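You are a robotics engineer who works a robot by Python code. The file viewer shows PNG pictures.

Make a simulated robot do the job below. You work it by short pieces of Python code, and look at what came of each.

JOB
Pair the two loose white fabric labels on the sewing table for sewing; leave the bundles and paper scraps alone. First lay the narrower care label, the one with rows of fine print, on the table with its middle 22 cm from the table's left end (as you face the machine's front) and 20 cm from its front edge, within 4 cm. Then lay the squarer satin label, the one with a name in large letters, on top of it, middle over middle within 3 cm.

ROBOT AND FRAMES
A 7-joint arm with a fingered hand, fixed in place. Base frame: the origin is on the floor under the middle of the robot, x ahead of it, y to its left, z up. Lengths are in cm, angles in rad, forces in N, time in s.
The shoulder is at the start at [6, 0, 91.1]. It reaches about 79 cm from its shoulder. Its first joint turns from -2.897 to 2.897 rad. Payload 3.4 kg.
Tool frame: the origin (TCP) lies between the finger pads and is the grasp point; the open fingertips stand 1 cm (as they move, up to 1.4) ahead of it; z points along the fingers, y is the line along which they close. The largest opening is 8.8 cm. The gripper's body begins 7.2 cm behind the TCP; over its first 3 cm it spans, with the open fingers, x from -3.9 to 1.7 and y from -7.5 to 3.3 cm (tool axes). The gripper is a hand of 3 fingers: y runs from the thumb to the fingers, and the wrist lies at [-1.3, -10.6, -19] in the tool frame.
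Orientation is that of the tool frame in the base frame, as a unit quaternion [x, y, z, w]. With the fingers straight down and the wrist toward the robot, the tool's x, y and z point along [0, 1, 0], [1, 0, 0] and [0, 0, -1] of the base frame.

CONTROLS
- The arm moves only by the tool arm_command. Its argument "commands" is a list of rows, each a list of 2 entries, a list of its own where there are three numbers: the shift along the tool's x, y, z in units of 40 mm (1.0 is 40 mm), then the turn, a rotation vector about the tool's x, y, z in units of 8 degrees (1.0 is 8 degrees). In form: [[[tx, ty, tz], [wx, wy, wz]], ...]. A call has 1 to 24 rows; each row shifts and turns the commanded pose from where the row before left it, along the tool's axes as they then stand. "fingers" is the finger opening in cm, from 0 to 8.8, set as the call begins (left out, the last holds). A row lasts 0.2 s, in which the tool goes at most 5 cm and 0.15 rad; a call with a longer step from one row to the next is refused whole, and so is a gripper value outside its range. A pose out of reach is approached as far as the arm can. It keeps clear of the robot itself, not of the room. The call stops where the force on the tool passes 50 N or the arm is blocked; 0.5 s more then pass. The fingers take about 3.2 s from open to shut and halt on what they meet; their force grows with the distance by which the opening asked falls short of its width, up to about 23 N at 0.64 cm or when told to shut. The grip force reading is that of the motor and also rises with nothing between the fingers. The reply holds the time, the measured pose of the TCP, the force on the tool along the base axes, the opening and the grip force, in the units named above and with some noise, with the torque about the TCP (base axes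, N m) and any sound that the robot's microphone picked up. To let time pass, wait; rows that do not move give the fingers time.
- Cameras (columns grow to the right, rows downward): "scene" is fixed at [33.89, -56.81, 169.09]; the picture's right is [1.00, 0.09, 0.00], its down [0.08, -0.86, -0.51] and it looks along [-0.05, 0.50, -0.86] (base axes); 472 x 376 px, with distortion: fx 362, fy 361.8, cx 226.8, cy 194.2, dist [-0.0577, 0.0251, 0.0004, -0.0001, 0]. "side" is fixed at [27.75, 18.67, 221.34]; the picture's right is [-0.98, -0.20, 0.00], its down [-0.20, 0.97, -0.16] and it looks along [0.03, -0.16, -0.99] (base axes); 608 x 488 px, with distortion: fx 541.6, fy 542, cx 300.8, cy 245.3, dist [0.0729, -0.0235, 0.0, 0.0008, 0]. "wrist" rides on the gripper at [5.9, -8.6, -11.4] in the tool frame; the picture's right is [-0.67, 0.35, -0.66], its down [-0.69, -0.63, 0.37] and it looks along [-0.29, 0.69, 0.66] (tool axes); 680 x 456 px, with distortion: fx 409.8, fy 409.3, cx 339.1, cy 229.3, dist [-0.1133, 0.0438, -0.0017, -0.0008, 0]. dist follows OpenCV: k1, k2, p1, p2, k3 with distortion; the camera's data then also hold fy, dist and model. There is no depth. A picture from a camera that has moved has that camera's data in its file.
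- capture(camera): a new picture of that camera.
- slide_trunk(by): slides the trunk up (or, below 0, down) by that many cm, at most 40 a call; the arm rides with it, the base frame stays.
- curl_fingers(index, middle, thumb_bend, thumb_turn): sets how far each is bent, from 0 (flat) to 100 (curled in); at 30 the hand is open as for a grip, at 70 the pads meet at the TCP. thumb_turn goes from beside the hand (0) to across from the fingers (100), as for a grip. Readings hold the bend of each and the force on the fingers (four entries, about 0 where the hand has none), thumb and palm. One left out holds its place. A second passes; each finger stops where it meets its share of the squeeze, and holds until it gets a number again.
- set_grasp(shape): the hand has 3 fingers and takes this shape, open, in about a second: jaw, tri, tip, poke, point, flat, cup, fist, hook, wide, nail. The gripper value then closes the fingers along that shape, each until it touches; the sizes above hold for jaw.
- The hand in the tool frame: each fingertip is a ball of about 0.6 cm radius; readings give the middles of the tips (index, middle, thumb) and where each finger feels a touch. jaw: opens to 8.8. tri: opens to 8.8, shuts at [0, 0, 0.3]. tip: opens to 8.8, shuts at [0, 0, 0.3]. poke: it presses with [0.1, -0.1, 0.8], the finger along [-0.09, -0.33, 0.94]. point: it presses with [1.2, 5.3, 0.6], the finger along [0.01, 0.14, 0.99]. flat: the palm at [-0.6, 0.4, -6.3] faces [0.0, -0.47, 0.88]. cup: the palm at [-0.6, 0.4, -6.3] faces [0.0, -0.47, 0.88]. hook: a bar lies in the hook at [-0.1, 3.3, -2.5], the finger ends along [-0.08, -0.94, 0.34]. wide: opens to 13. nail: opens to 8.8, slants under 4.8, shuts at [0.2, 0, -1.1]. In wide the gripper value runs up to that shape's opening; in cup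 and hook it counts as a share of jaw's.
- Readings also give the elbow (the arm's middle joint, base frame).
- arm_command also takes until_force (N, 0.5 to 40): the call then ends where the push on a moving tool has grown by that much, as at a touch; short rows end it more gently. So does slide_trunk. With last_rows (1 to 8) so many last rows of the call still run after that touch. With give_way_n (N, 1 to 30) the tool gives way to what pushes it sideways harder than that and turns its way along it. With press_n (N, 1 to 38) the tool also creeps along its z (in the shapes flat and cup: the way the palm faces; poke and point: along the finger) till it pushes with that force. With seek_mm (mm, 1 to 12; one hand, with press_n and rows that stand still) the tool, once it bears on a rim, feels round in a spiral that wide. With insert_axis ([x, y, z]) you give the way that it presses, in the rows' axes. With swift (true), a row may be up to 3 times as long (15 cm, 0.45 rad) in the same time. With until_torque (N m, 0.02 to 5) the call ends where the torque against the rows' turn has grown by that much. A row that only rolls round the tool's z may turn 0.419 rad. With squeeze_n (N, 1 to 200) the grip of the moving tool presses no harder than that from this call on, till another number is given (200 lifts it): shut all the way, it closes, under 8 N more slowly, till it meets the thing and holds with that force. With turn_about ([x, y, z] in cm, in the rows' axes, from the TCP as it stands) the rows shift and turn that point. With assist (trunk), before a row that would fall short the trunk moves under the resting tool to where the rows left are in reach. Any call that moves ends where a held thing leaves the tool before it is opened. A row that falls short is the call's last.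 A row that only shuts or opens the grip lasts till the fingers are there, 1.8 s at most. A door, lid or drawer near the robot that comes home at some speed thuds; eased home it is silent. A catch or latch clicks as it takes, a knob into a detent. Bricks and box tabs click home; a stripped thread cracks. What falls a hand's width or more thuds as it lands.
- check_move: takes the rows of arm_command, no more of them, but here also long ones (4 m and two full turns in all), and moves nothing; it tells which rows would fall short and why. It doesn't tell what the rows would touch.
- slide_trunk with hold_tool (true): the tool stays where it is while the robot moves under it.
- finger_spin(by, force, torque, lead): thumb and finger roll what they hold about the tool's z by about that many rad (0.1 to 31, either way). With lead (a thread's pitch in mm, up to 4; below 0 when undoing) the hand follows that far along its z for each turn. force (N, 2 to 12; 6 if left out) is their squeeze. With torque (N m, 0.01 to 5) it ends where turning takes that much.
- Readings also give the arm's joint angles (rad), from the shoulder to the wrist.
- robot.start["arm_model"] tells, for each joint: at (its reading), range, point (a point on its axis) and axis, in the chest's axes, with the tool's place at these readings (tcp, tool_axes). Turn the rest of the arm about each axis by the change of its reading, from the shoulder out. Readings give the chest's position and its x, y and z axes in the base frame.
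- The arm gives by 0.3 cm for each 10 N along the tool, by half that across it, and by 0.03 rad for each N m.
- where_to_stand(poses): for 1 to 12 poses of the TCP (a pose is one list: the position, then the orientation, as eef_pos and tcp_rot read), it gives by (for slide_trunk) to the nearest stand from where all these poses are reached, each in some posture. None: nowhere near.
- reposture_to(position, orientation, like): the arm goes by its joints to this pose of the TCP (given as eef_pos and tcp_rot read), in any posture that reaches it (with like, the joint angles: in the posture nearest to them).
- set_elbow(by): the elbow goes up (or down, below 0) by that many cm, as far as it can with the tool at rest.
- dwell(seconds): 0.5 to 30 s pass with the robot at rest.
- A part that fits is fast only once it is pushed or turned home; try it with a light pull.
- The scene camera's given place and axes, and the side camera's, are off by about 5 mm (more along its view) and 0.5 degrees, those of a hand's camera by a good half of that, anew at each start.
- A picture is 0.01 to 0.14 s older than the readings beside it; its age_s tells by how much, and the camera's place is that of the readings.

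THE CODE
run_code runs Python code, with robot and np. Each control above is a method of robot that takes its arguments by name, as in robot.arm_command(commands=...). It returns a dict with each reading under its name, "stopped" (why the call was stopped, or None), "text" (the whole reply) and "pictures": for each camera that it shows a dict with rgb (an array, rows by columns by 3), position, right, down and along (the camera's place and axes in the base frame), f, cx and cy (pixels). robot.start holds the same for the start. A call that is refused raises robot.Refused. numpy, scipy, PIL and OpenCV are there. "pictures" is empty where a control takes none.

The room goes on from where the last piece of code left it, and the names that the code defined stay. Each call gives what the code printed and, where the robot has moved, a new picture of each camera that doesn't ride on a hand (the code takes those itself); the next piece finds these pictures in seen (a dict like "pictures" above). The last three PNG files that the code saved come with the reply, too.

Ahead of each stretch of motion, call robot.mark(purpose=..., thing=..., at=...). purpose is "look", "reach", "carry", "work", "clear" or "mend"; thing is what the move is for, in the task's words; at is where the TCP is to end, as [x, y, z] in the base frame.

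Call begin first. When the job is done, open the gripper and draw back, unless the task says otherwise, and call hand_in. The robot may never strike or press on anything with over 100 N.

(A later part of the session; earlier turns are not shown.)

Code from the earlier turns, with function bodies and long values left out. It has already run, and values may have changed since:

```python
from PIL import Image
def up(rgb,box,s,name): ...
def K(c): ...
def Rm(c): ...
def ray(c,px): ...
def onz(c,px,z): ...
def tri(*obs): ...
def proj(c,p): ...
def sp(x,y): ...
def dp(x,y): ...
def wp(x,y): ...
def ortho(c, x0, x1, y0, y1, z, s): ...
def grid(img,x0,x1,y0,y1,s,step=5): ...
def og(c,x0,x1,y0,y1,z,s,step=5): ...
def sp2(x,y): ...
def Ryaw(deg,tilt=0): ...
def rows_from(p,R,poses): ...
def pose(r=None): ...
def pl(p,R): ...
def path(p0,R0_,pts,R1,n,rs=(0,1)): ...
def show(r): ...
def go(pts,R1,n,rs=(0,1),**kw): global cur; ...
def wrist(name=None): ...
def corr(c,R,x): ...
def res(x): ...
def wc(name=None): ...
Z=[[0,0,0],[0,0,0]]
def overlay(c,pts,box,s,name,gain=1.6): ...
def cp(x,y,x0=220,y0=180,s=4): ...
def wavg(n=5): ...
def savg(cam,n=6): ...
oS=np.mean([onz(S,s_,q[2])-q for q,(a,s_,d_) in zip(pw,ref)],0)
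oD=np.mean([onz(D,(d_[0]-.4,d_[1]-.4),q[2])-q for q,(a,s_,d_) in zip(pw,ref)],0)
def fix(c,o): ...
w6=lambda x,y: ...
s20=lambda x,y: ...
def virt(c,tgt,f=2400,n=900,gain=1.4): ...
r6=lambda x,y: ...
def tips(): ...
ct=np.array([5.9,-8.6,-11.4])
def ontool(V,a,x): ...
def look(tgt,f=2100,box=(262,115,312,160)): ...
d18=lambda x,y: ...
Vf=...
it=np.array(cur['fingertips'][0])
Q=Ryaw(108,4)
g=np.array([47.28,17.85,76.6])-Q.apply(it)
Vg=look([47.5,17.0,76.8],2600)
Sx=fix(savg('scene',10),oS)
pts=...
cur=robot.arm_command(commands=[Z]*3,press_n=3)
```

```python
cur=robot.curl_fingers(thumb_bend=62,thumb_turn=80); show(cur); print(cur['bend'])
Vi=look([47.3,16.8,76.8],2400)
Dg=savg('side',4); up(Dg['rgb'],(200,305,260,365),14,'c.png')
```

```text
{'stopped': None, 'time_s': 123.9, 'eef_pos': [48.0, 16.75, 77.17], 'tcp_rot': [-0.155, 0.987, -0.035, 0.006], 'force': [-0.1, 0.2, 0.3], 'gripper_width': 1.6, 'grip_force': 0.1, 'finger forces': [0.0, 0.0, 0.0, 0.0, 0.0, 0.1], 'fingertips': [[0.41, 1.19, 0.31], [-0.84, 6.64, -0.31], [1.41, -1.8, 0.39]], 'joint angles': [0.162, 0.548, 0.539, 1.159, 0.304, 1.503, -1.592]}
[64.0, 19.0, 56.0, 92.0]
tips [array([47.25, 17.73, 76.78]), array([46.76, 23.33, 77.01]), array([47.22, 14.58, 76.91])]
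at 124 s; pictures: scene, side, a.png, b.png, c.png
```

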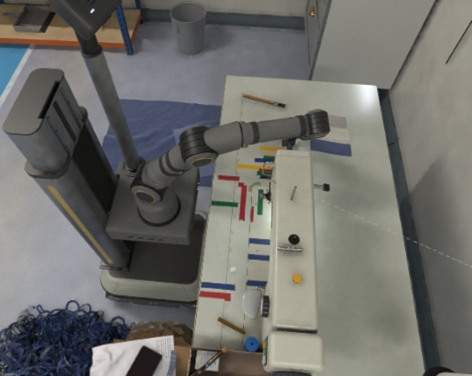

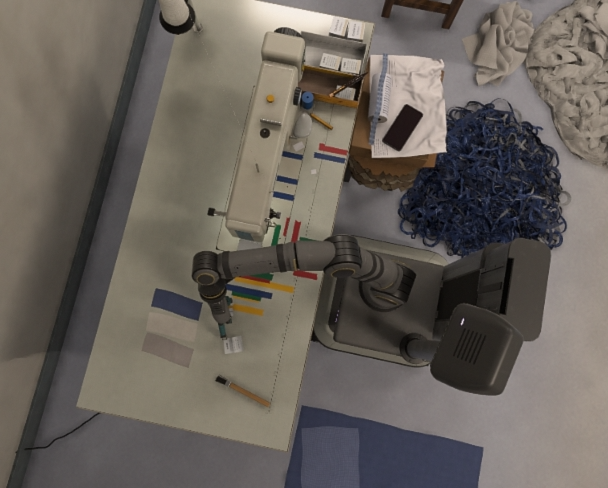

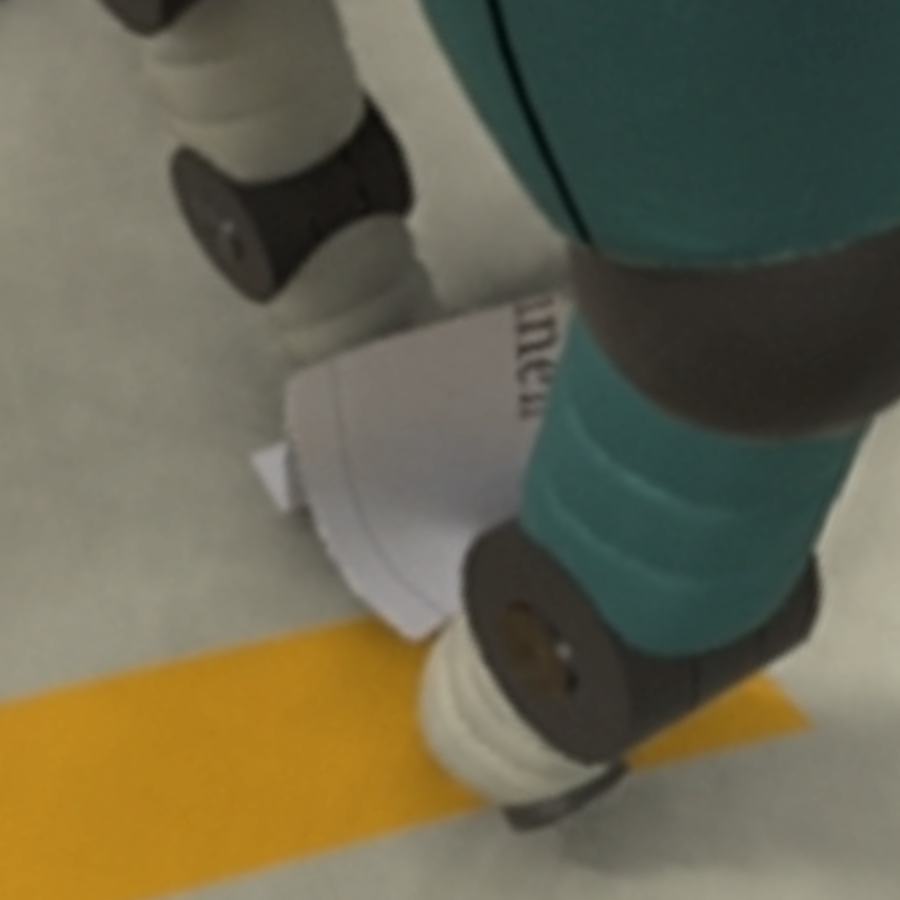

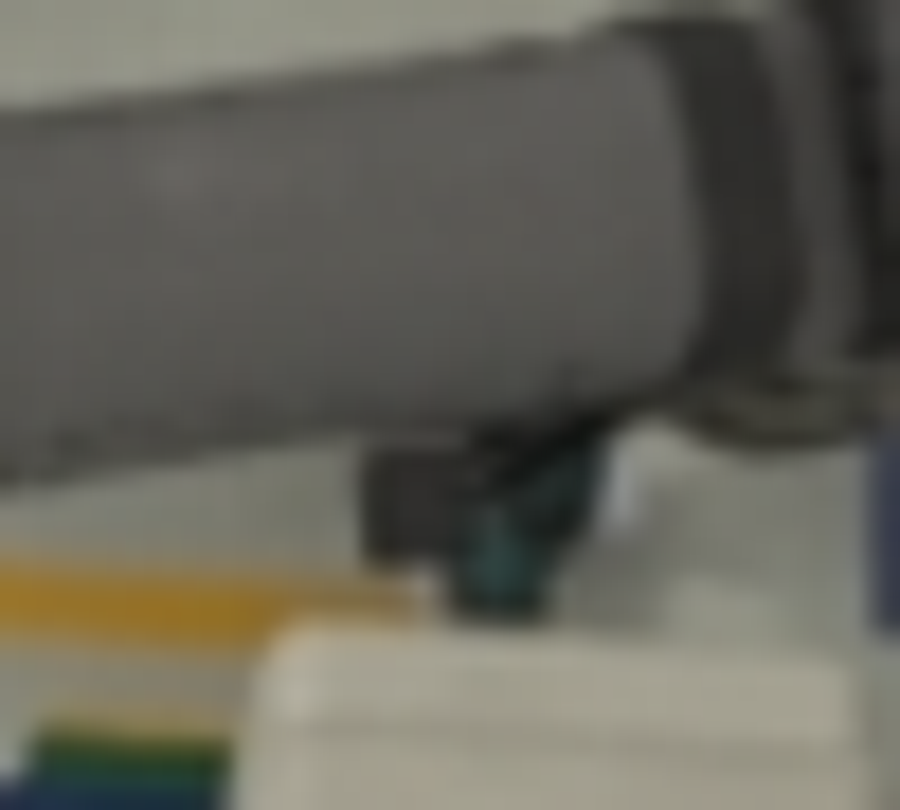

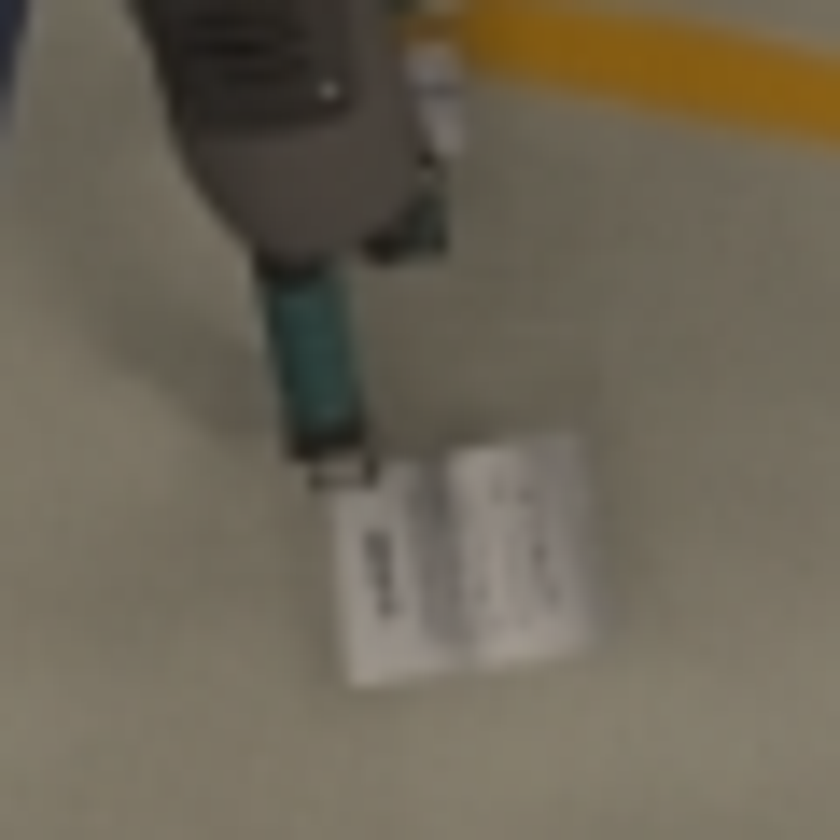

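```python
Df=fix(Dg,oD); print('farR',tri((Vi,(415,643)),(Df,cp(440,45,200,305,14))))
cur=robot.curl_fingers(middle=0); show(cur); print(cur['bend']); tips()
ic=[0.41,1.19,0.31]
m=np.array(cur['fingertips'][1])-ic
for t in (8,12,16): print(t,-(m[1]*np.sin(np.radians(t))+m[2]*np.cos(np.radians(t))))
```

```text
farR (array([46.99, 15.72, 76.35]), [0.24, 0.24])
{'stopped': None, 'time_s': 125.3, 'eef_pos': [48.0, 16.75, 77.16], 'tcp_rot': [-0.155, 0.987, -0.035, 0.006], 'force': [-0.3, 0.0, 0.1], 'gripper_width': 1.69, 'grip_force': 0.1, 'finger forces': [0.0, 0.0, 0.0, 0.0, 0.0, 0.0], 'fingertips': [[0.41, 1.19, 0.31], [-0.92, 7.72, -0.81], [1.41, -1.8, 0.39]], 'joint angles': [0.162, 0.548, 0.539, 1.159, 0.304, 1.503, -1.592]}
[64.0, 11.0, 46.0, 91.0]
tips [array([47.25, 17.73, 76.77]), array([46.5 , 24.42, 77.42]), array([47.22, 14.58, 76.9 ])]
8 0.20029988772133167
12 -0.26213802821810583
16 -0.7232988340340871
at 125 s; pictures: scene, side
```

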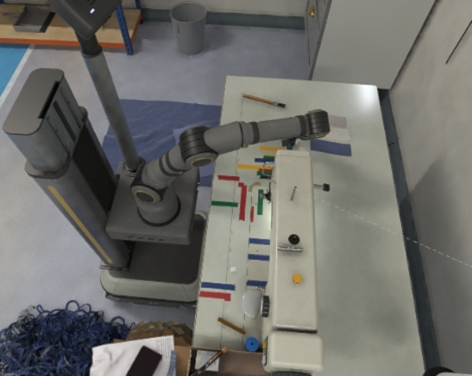

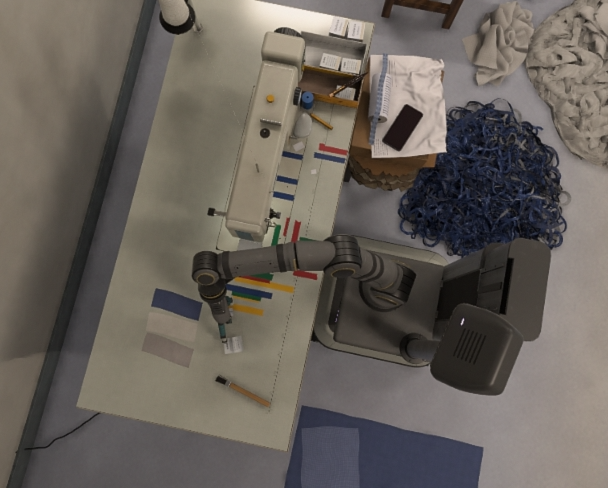

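```python
print('nail',onz(Vi,(515,828),76.1),onz(Vi,(625,770),76.1),'corner',onz(Vi,(415,643),76.35))
cur=robot.arm_command(commands=[[[0,0,-0.05/4],[3.2/8,0,0]]]*2,turn_about=ic,squeeze_n=12); show(cur); tips()
cur=robot.curl_fingers(thumb_bend=72,thumb_turn=85); show(cur); print(cur['bend'])
Vj=look([47.3,16.8,76.8],2600)
```

```text
nail [47.  14.4 76.1] [47.78 14.59 76.1 ] corner [46.75 15.71 76.35]
{'stopped': None, 'time_s': 127.0, 'eef_pos': [47.89, 16.82, 77.29], 'tcp_rot': [-0.154, 0.984, -0.089, 0.014], 'force': [0.4, 0.1, 0.2], 'gripper_width': 1.86, 'grip_force': 0.1, 'finger forces': [0.0, 0.0, 0.1, 0.1, 0.0, 0.0], 'fingertips': [[0.41, 1.19, 0.31], [-0.91, 8.71, -1.46], [2.21, -1.83, 0.17]], 'joint angles': [0.099, 0.529, 0.517, 1.147, 0.215, 1.504, -1.543]}
tips [array([47.16, 17.76, 76.77]), array([46.06, 25.51, 77.16]), array([46.35, 14.4 , 77.45])]
{'stopped': None, 'time_s': 127.9, 'eef_pos': [47.89, 16.83, 77.29], 'tcp_rot': [-0.154, 0.984, -0.089, 0.014], 'force': [-0.9, 0.1, 0.1], 'gripper_width': 0.47, 'grip_force': 0.0, 'finger forces': [0.0, 0.0, 0.1, 0.0, 0.0, 0.0], 'fingertips': [[0.41, 1.19, 0.31], [-0.88, 8.9, -1.66], [1.64, -0.41, 0.11]], 'joint angles': [0.099, 0.529, 0.517, 1.147, 0.215, 1.504, -1.543]}
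[64.0, 0.0, 73.0, 91.0]
tips [array([47.16, 17.77, 76.77]), array([45.96, 25.72, 77.33]), array([46.46, 15.93, 77.26])]
at 128 s; pictures: scene, side, a.png, b.png
```

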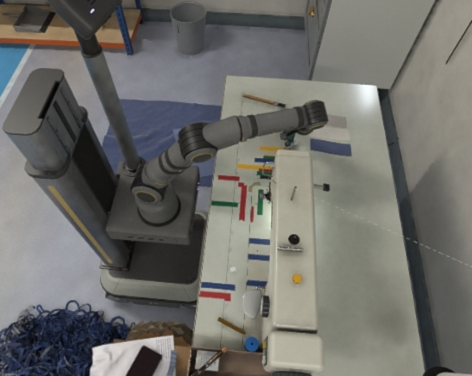

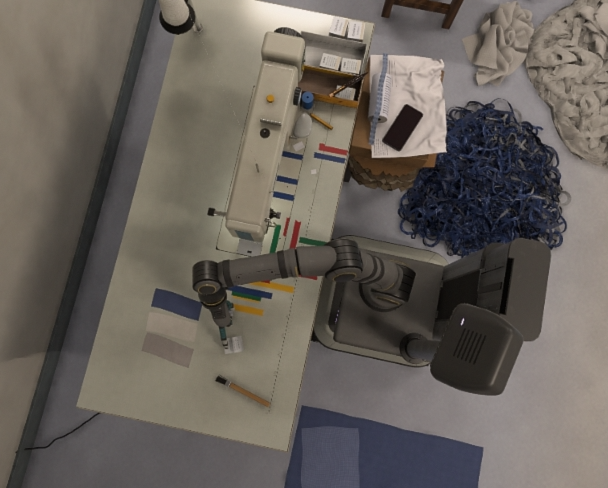

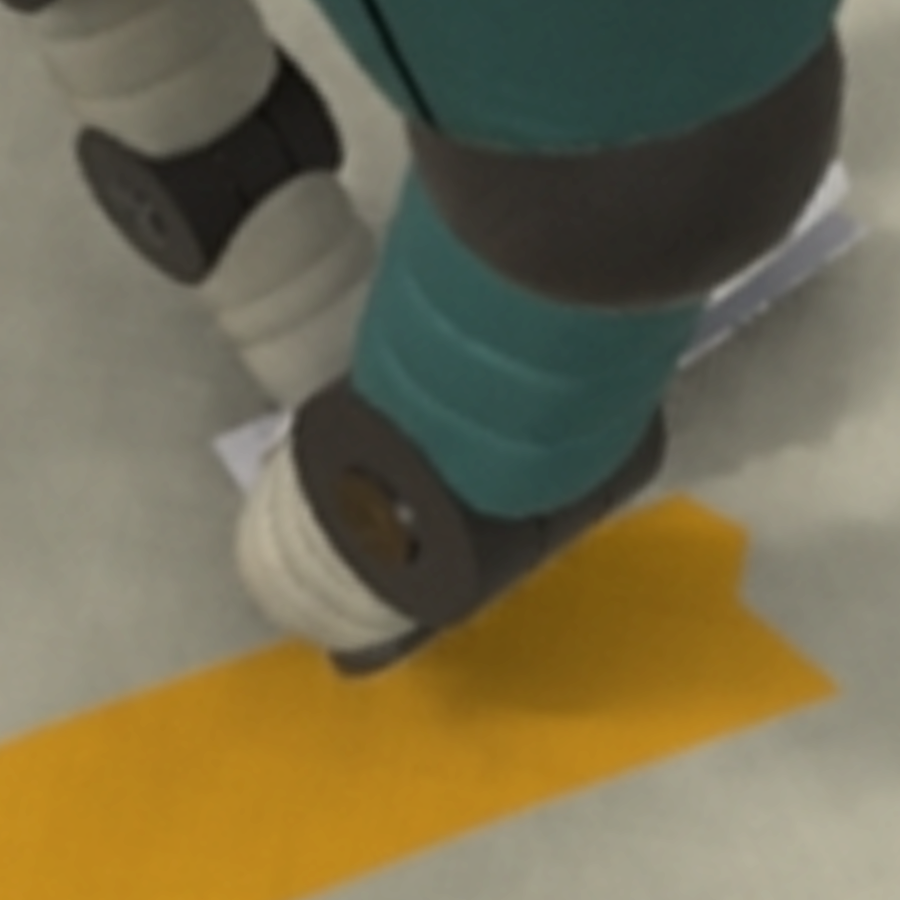

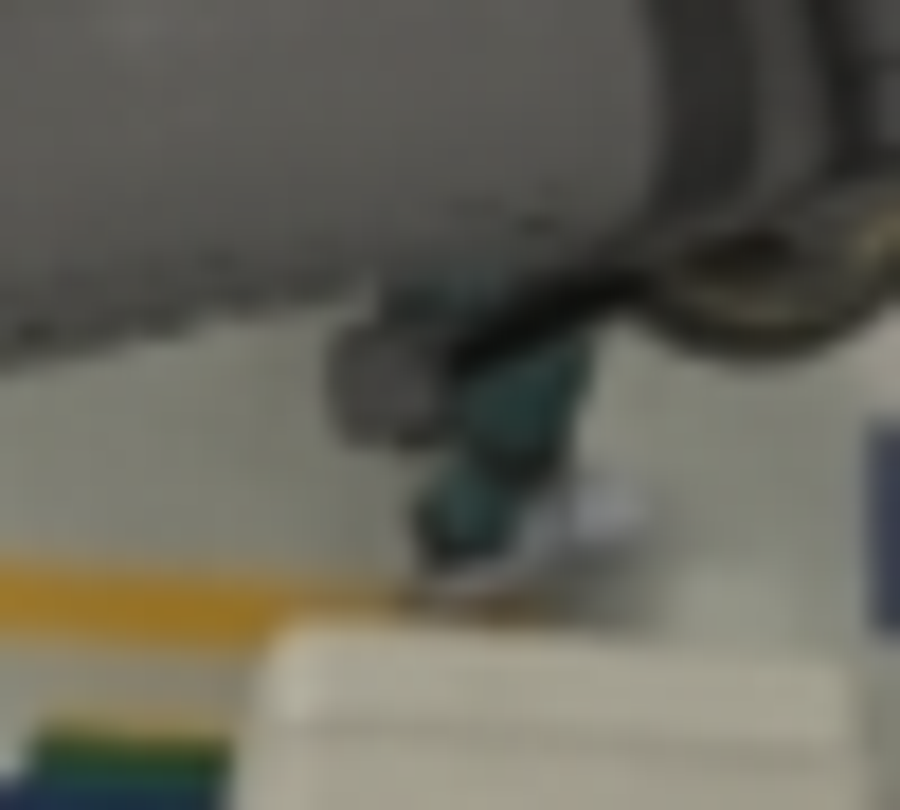

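```python
cur=robot.curl_fingers(thumb_bend=76,thumb_turn=92); show(cur); print(cur['bend'])
Vk=look([47.3,16.8,76.8],2600)
```

```text
{'stopped': None, 'time_s': 128.7, 'eef_pos': [47.88, 16.82, 77.3], 'tcp_rot': [-0.154, 0.984, -0.089, 0.014], 'force': [-0.3, -0.1, 0.3], 'gripper_width': 0.0, 'grip_force': 0.1, 'finger forces': [0.0, 0.1, 0.0, 0.2, 0.0, 0.0], 'fingertips': [[0.51, 1.29, 0.34], [-0.88, 8.9, -1.66], [1.04, 0.21, -0.09]], 'joint angles': [0.099, 0.529, 0.517, 1.147, 0.215, 1.504, -1.543]}
[63.0, 0.0, 79.0, 96.0]
tips [array([47.03, 17.81, 76.73]), array([45.95, 25.71, 77.34]), array([46.82, 16.71, 77.35])]
at 129 s; pictures: scene, side, a.png, b.png
```

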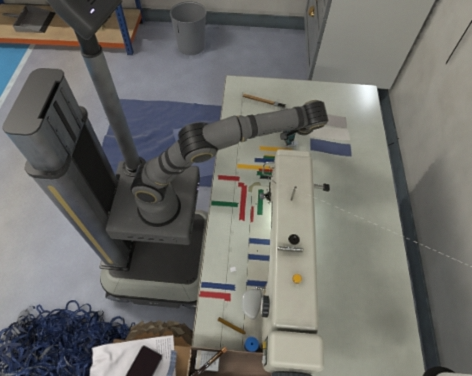

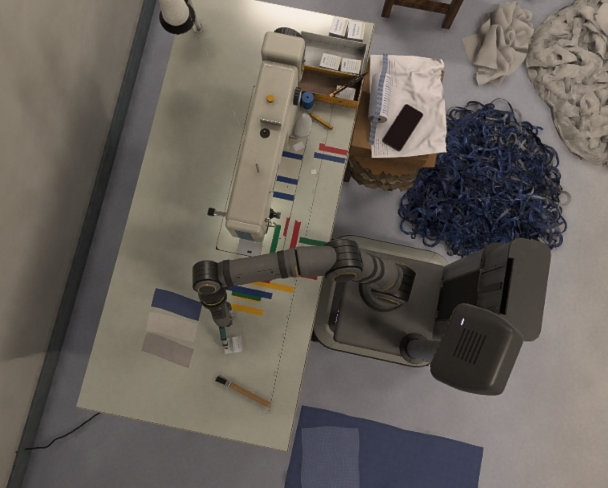

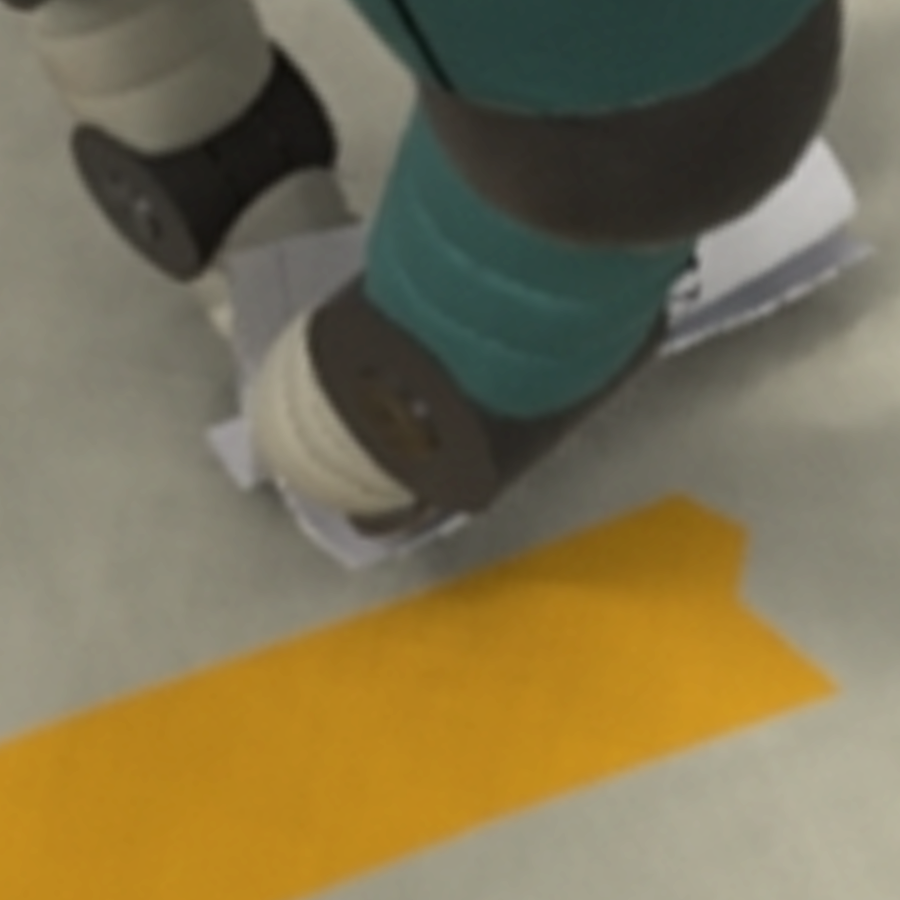

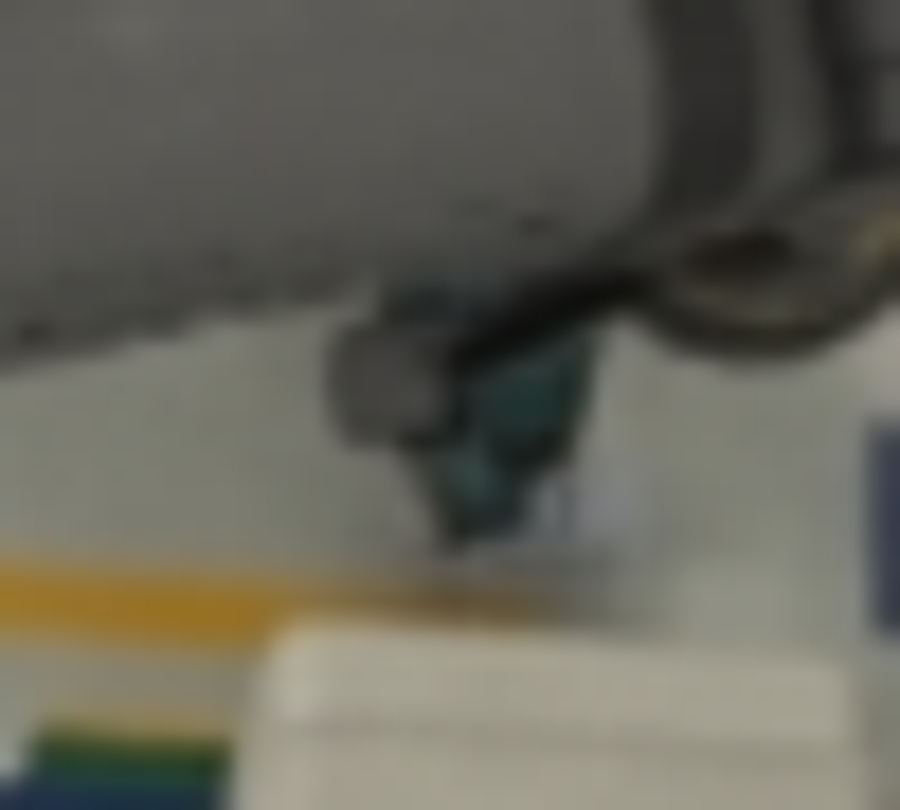

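```python
ic=[0.5,1.29,0.34]
rows=[[[0,0,0],[-4.5/8,0,0]]]*4
print(robot.check_move(commands=rows)['text'])
cur=robot.arm_command(commands=rows,turn_about=ic); show(cur); print(cur['elbow'])
Vl=look([47.3,16.8,76.8],2600)
p,R=pose(); print('wrist',p+R.apply([-1.3,-10.6,-19]),'cam',p+R.apply(ct))
```

```text
every row is in reach
fingertips at the last pose, as now bent (base frame): [[47.0, 18.0, 77.2], [46.1, 25.4, 80.1], [46.9, 16.7, 77.5]]
{'stopped': None, 'time_s': 130.1, 'eef_pos': [47.67, 17.3, 77.04], 'tcp_rot': [-0.158, 0.985, 0.062, -0.007], 'force': [-0.2, -0.3, -0.2], 'gripper_width': 0.0, 'grip_force': 0.1, 'finger forces': [0.0, 0.0, 0.0, 0.0, 0.0, 0.1], 'fingertips': [[0.46, 1.21, 0.37], [-0.88, 8.9, -1.66], [1.04, 0.21, -0.09]], 'joint angles': [0.267, 0.586, 0.586, 1.194, 0.463, 1.506, -1.688]}
[22.83, -2.67, 95.04]
tips [array([46.84, 18.34, 76.82]), array([45.8 , 25.76, 79.8 ]), array([46.62, 17.16, 77.15])]
wrist [52.83  5.44 94.58] cam [45.12  5.98 87.25]
at 130 s; pictures: scene, side, a.png, b.png
```

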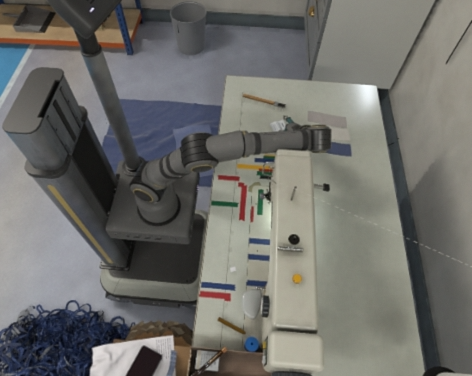

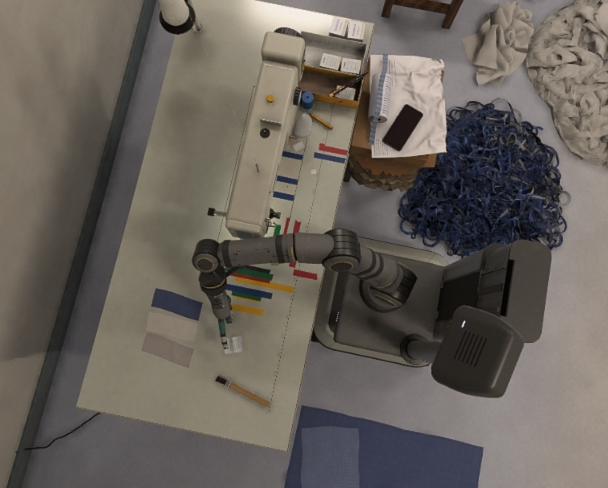

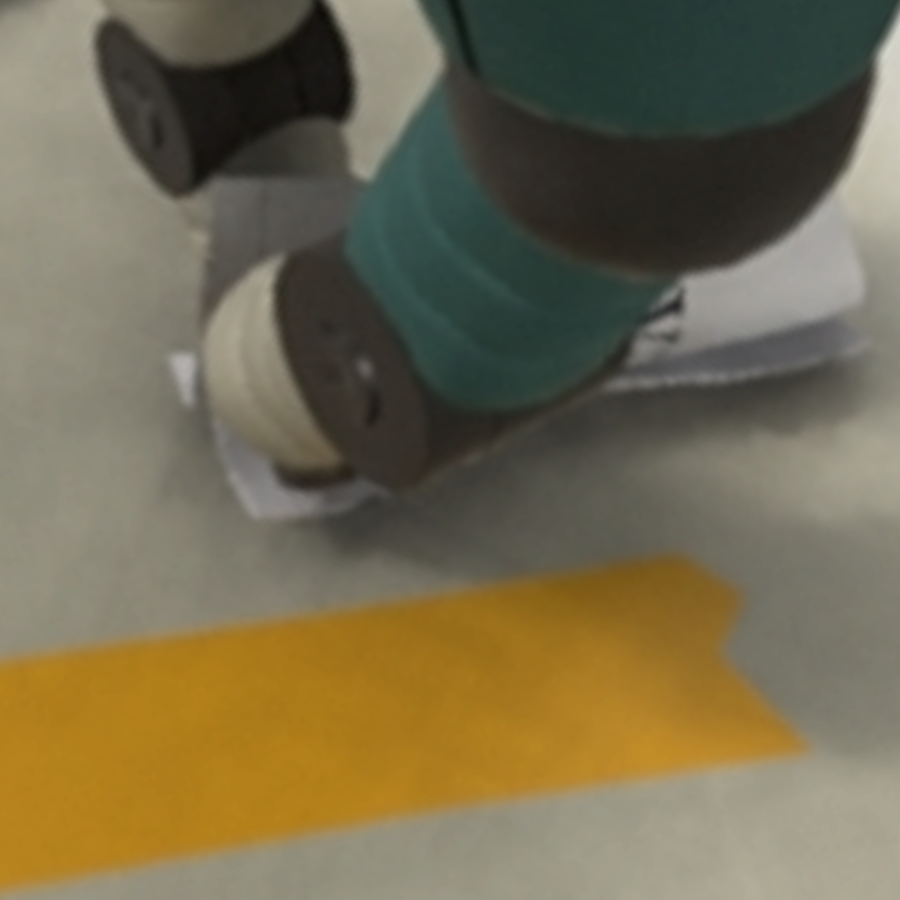

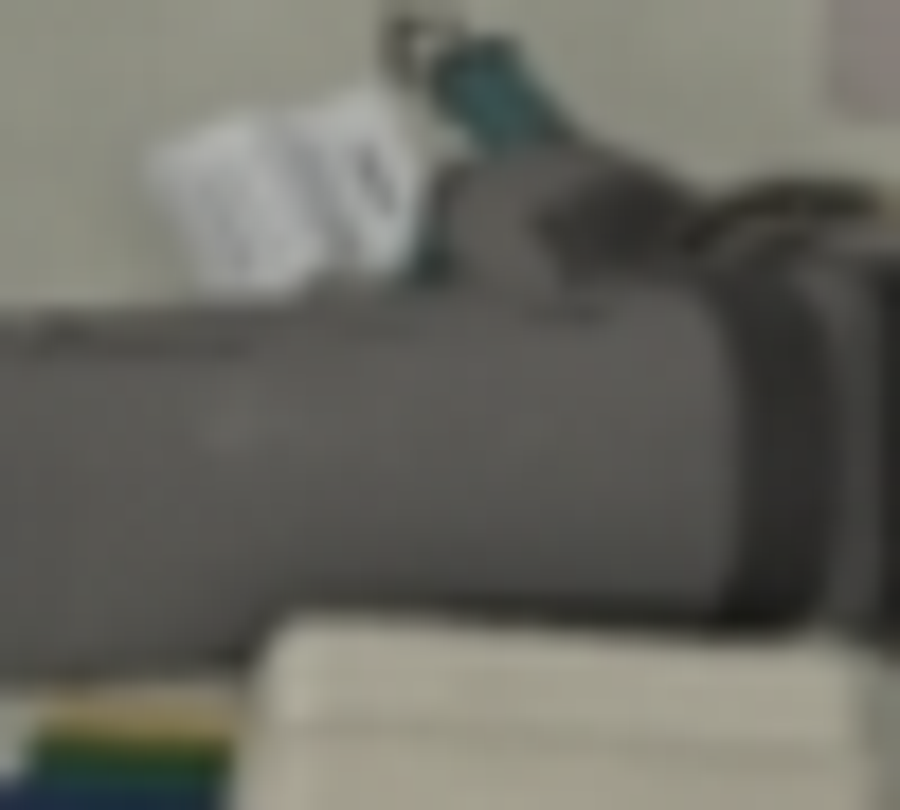

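```python
Dg=savg('side',3); up(Dg['rgb'],(190,200,310,290),8,'c.png')
p,R=pose()
ps=path(p,R,[p+[0.3,0.9,0.3],[50.2,20.6,77.6]],R,6)
ps2=path(*ps[-1],[[50.6,19.6,77.5]],Ryaw(19,-17),18)
ck=robot.check_move(commands=rows_from(p,R,ps+ps2))['text'];print(ck)
print(np.array([q+Q.apply([-1.3,-10.6,-19]) for q,Q in (ps+ps2)[::2]]))
```

```text
every row is in reach
fingertips at the last pose, as now bent (base frame): [[52.0, 20.0, 77.4], [58.8, 20.7, 81.5], [50.7, 20.1, 77.6]]
[[52.92  5.77 94.71]
 [53.7   7.25 95.02]
 [55.03  8.52 95.14]
 [55.07  8.56 95.11]
 [53.72  7.86 94.99]
 [51.35  7.01 94.74]
 [48.16  6.56 94.38]
 [44.62  6.94 93.93]
 [41.33  8.21 93.47]
 [38.78 10.02 93.06]
 [37.16 11.79 92.77]
 [36.35 12.99 92.61]]
at 130 s; pictures: scene, side, c.png
```

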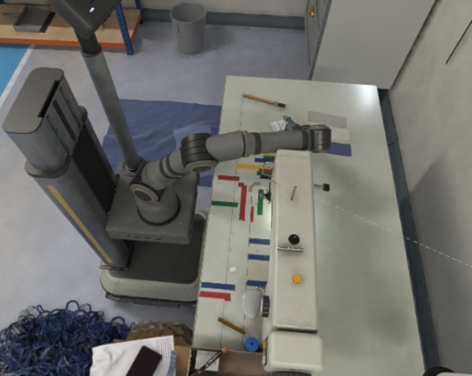

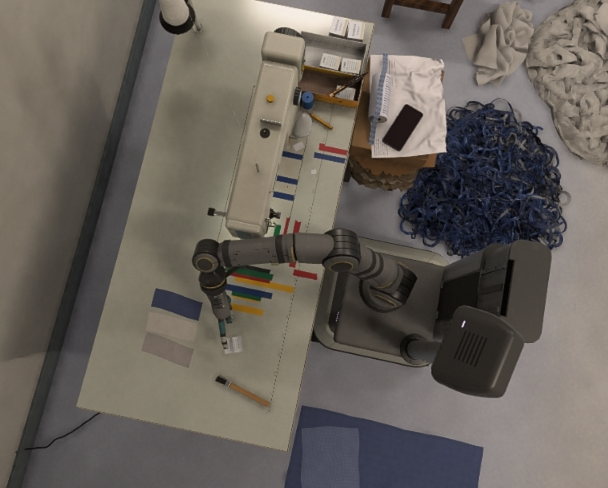

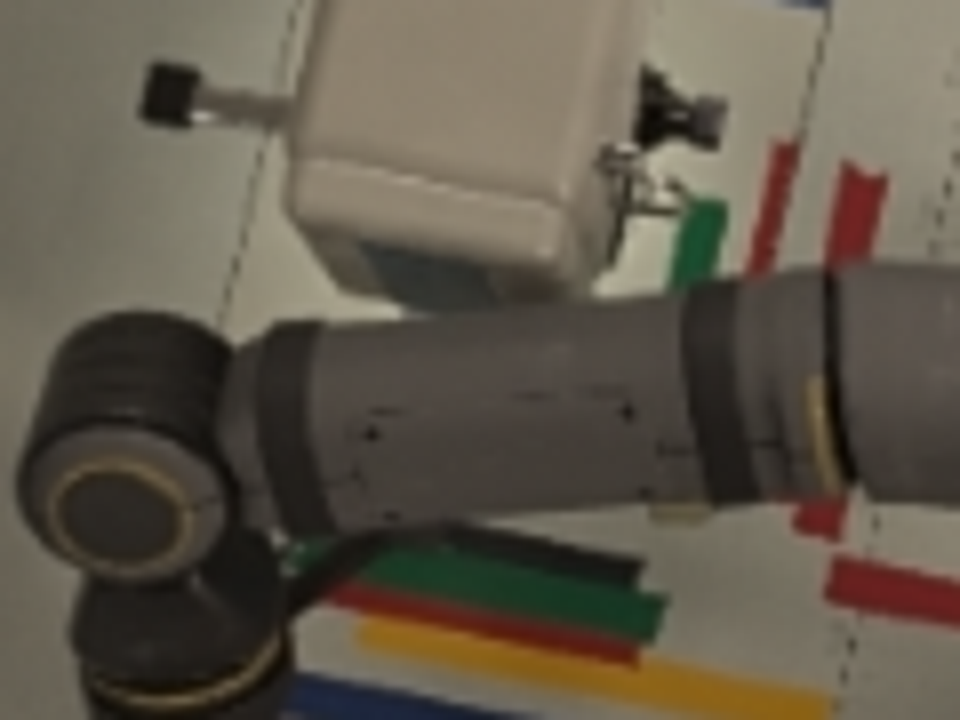

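```python
robot.mark(purpose='mend',thing='satin label',at=[50.6,20.0,77.0])
cur=robot.curl_fingers(index=65); show(cur)
p,R=pose()
ps=path(p,R,[p+[0.3,0.9,0.3],[50.2,20.8,77.6]],R,6)
t=np.arange(1,19)/18; s=0.85*(0.5-0.5*np.cos(np.pi*t))+0.15*t
ps+=[(np.array([50.2,20.8,77.6])+a**2*np.array([0.4,-0.8,-0.15]),Ryaw(108+(19-108)*a,-7-10*a**3)) for a in s]
cur=robot.arm_command(commands=rows_from(p,R,ps)); show(cur); print(cur['elbow'])
Vm=look([50.8,19.6,77.0],2600)
```

```text
{'stopped': None, 'time_s': 131.1, 'eef_pos': [47.65, 17.29, 77.05], 'tcp_rot': [-0.158, 0.985, 0.062, -0.007], 'force': [-0.6, -0.4, -0.2], 'gripper_width': 0.0, 'grip_force': 0.1, 'finger forces': [0.0, 0.0, 0.0, 0.0, 0.0, 0.1], 'fingertips': [[0.46, 1.21, 0.37], [-0.88, 8.9, -1.66], [1.04, 0.21, -0.09]], 'joint angles': [0.269, 0.585, 0.588, 1.196, 0.464, 1.508, -1.688]}
{'stopped': None, 'time_s': 136.4, 'eef_pos': [50.84, 19.55, 77.28], 'tcp_rot': [0.577, 0.804, 0.121, 0.083], 'force': [-0.2, 0.6, 0.5], 'gripper_width': 0.0, 'grip_force': 0.1, 'finger forces': [0.0, 0.0, 0.0, 0.0, 0.0, 0.0], 'fingertips': [[0.46, 1.21, 0.37], [-0.88, 8.9, -1.66], [1.04, 0.21, -0.09]], 'joint angles': [0.07, -0.012, 0.475, 1.97, -0.229, 0.251, 0.279]}
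[8.68, 1.49, 100.95]
tips [array([51.89, 20.39, 77.28]), array([58.74, 21.27, 81.45]), array([50.67, 20.59, 77.43])]
at 136 s; pictures: scene, side, a.png, b.png
```

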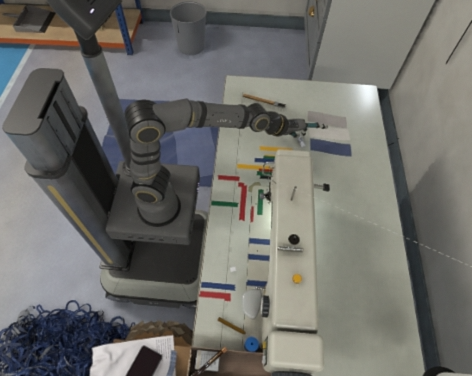

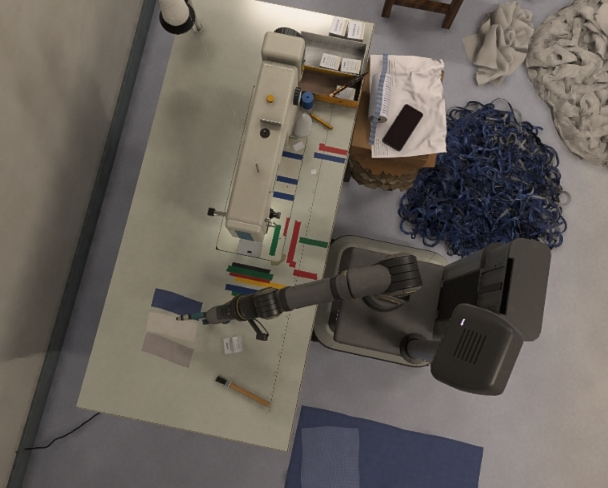

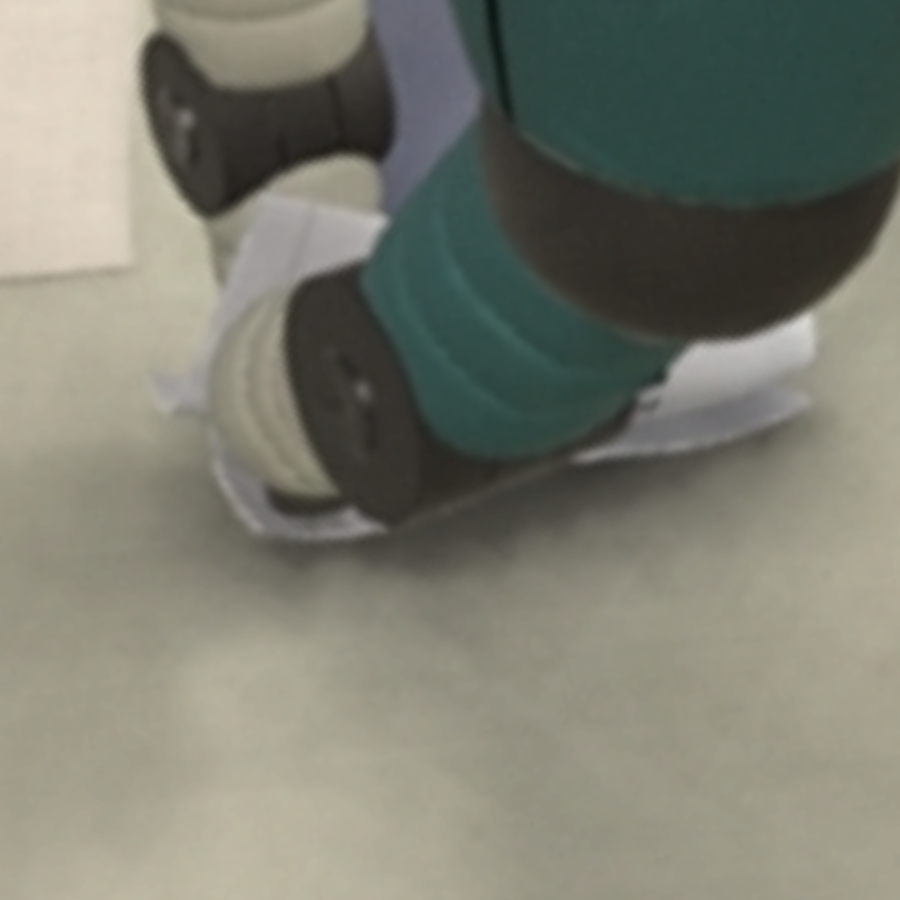

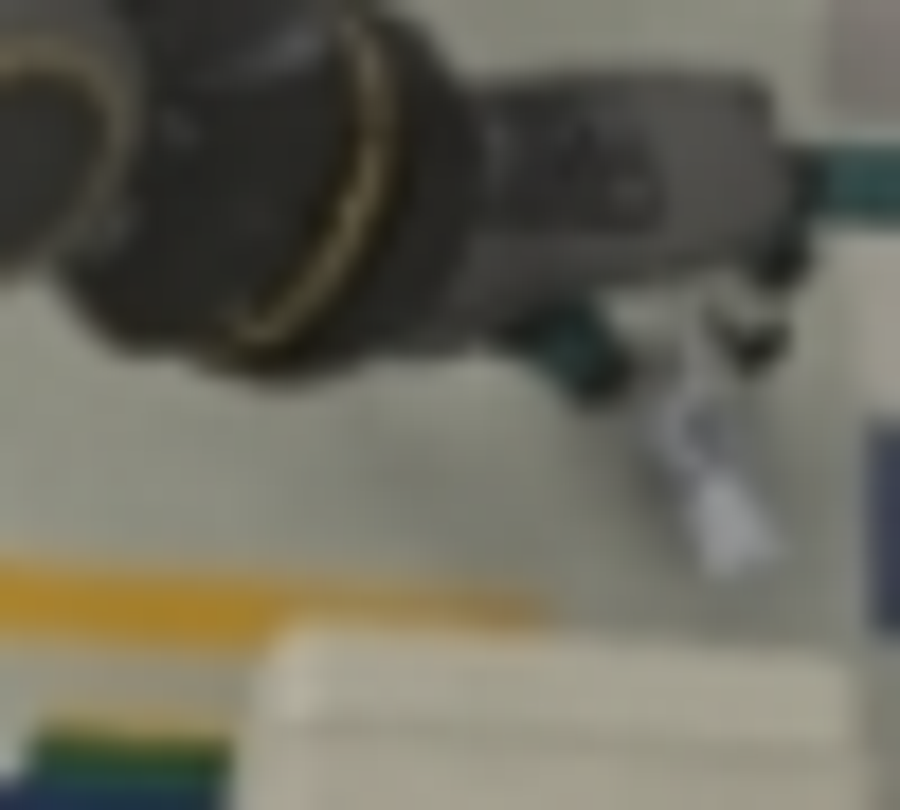

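```python
import inspect
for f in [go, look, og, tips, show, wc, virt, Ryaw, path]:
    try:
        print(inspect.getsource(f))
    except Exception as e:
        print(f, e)
print(cur['text'])
v=look(np.array([51.3,19.5,76.5]))
```

```text
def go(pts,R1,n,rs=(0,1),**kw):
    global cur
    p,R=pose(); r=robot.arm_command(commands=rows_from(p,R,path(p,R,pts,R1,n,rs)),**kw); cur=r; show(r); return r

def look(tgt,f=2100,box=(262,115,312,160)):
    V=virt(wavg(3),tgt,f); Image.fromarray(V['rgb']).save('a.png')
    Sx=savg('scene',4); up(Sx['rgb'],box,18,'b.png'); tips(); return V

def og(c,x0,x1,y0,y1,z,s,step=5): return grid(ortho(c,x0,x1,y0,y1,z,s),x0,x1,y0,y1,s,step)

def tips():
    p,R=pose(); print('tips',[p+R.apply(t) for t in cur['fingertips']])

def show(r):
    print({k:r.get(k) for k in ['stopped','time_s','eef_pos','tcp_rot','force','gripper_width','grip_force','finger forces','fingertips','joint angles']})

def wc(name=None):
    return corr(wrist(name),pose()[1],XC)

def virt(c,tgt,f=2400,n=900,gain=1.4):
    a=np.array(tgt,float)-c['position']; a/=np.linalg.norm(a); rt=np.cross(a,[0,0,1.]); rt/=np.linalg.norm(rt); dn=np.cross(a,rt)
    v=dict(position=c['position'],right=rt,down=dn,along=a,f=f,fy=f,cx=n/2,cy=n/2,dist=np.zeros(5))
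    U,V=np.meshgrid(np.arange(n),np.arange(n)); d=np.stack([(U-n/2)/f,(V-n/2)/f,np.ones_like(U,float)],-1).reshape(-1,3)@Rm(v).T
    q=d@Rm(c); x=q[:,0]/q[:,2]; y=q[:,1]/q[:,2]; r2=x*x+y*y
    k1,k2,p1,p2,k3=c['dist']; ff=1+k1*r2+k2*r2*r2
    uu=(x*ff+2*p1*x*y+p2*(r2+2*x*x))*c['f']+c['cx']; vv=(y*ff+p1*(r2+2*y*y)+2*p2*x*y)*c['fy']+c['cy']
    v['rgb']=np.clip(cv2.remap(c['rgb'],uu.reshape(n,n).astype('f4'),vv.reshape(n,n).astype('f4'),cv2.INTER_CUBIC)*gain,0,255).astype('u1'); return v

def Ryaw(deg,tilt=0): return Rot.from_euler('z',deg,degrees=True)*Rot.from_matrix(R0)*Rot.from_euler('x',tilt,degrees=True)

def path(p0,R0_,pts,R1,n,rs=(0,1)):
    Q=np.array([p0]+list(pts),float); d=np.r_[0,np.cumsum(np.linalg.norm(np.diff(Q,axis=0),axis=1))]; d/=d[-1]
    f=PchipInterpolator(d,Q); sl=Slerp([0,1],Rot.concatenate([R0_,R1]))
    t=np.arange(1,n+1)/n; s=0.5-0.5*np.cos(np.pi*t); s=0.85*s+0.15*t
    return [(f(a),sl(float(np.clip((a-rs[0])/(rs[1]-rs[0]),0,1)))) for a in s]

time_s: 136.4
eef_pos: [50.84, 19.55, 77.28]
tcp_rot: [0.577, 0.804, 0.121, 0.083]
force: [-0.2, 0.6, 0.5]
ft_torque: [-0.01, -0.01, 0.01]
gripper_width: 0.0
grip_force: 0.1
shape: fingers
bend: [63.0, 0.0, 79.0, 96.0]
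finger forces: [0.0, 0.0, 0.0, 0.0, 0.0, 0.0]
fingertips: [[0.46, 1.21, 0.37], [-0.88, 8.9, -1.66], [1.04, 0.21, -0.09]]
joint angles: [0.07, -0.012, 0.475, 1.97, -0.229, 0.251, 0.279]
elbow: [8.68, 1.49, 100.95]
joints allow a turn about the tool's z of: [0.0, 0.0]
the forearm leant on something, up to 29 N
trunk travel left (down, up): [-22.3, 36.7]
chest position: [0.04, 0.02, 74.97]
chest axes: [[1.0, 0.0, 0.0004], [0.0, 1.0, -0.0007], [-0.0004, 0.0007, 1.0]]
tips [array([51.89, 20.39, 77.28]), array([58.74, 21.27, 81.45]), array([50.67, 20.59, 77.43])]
at 136 s; pictures: a.png, b.png
```

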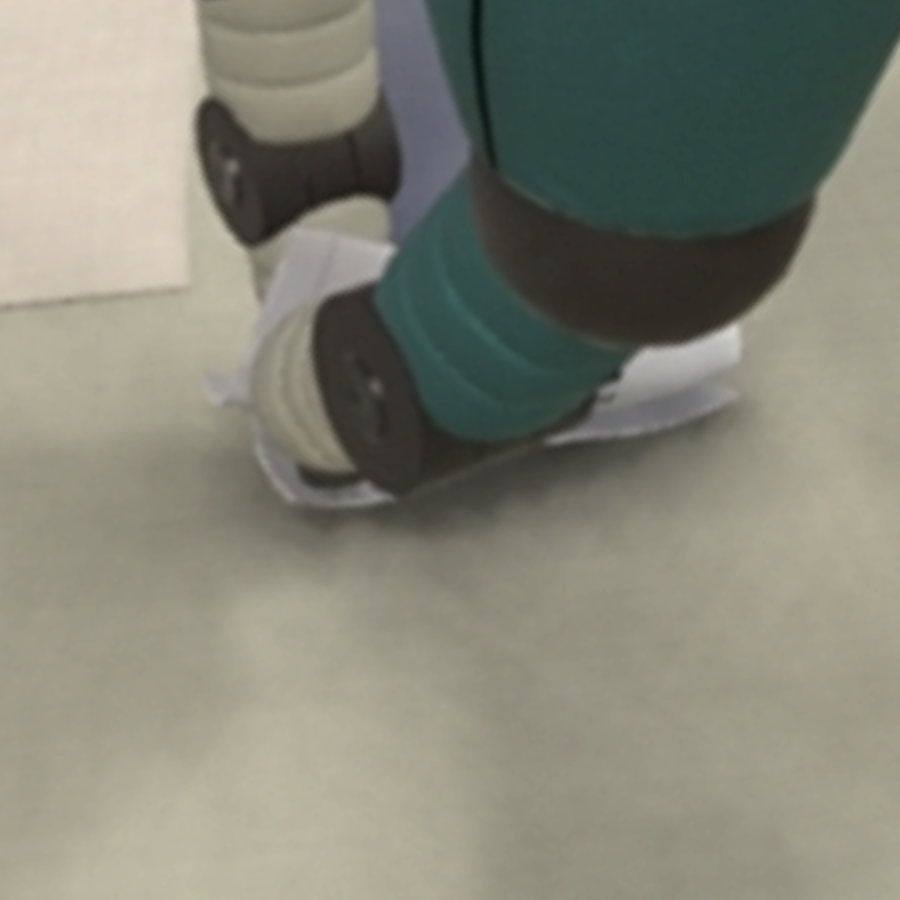

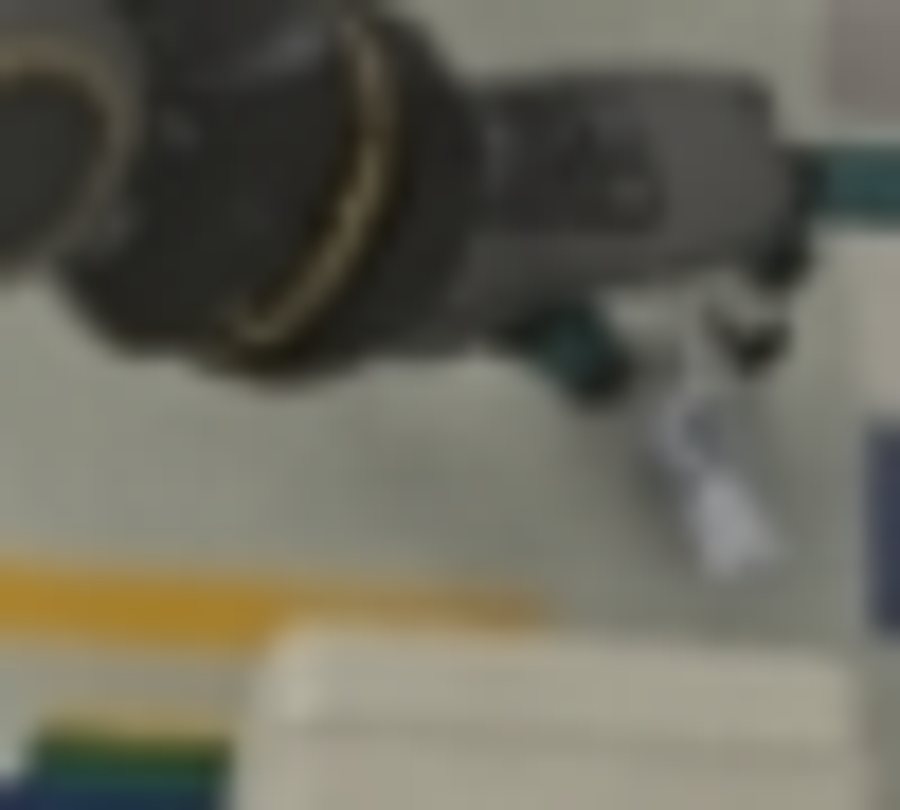

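```python
p,R=pose()
print('wrist',p+R.apply([-1.3,-10.6,-19]),'cam',p+R.apply([5.9,-8.6,-11.4]))
S=savg('scene',4); D=savg('side',4)
Image.fromarray(S['rgb']).resize((472*2,376*2),Image.LANCZOS).save('a.png')
Image.fromarray(D['rgb']).resize((608*2,488*2),Image.LANCZOS).save('b.png')
Image.fromarray(robot.start['pictures']['scene']['rgb']).resize((472*2,376*2),Image.LANCZOS).save('c.png')
r=robot.capture(camera='scene'); print(r['text'])
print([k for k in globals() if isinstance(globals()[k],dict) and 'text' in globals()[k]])
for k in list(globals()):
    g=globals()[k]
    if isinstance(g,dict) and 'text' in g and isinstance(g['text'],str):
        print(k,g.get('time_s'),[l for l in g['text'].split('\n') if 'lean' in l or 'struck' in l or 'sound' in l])
```

```text
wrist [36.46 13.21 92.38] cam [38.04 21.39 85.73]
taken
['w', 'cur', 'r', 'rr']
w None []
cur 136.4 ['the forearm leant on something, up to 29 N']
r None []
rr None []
at 136 s; pictures: a.png, b.png, c.png
```

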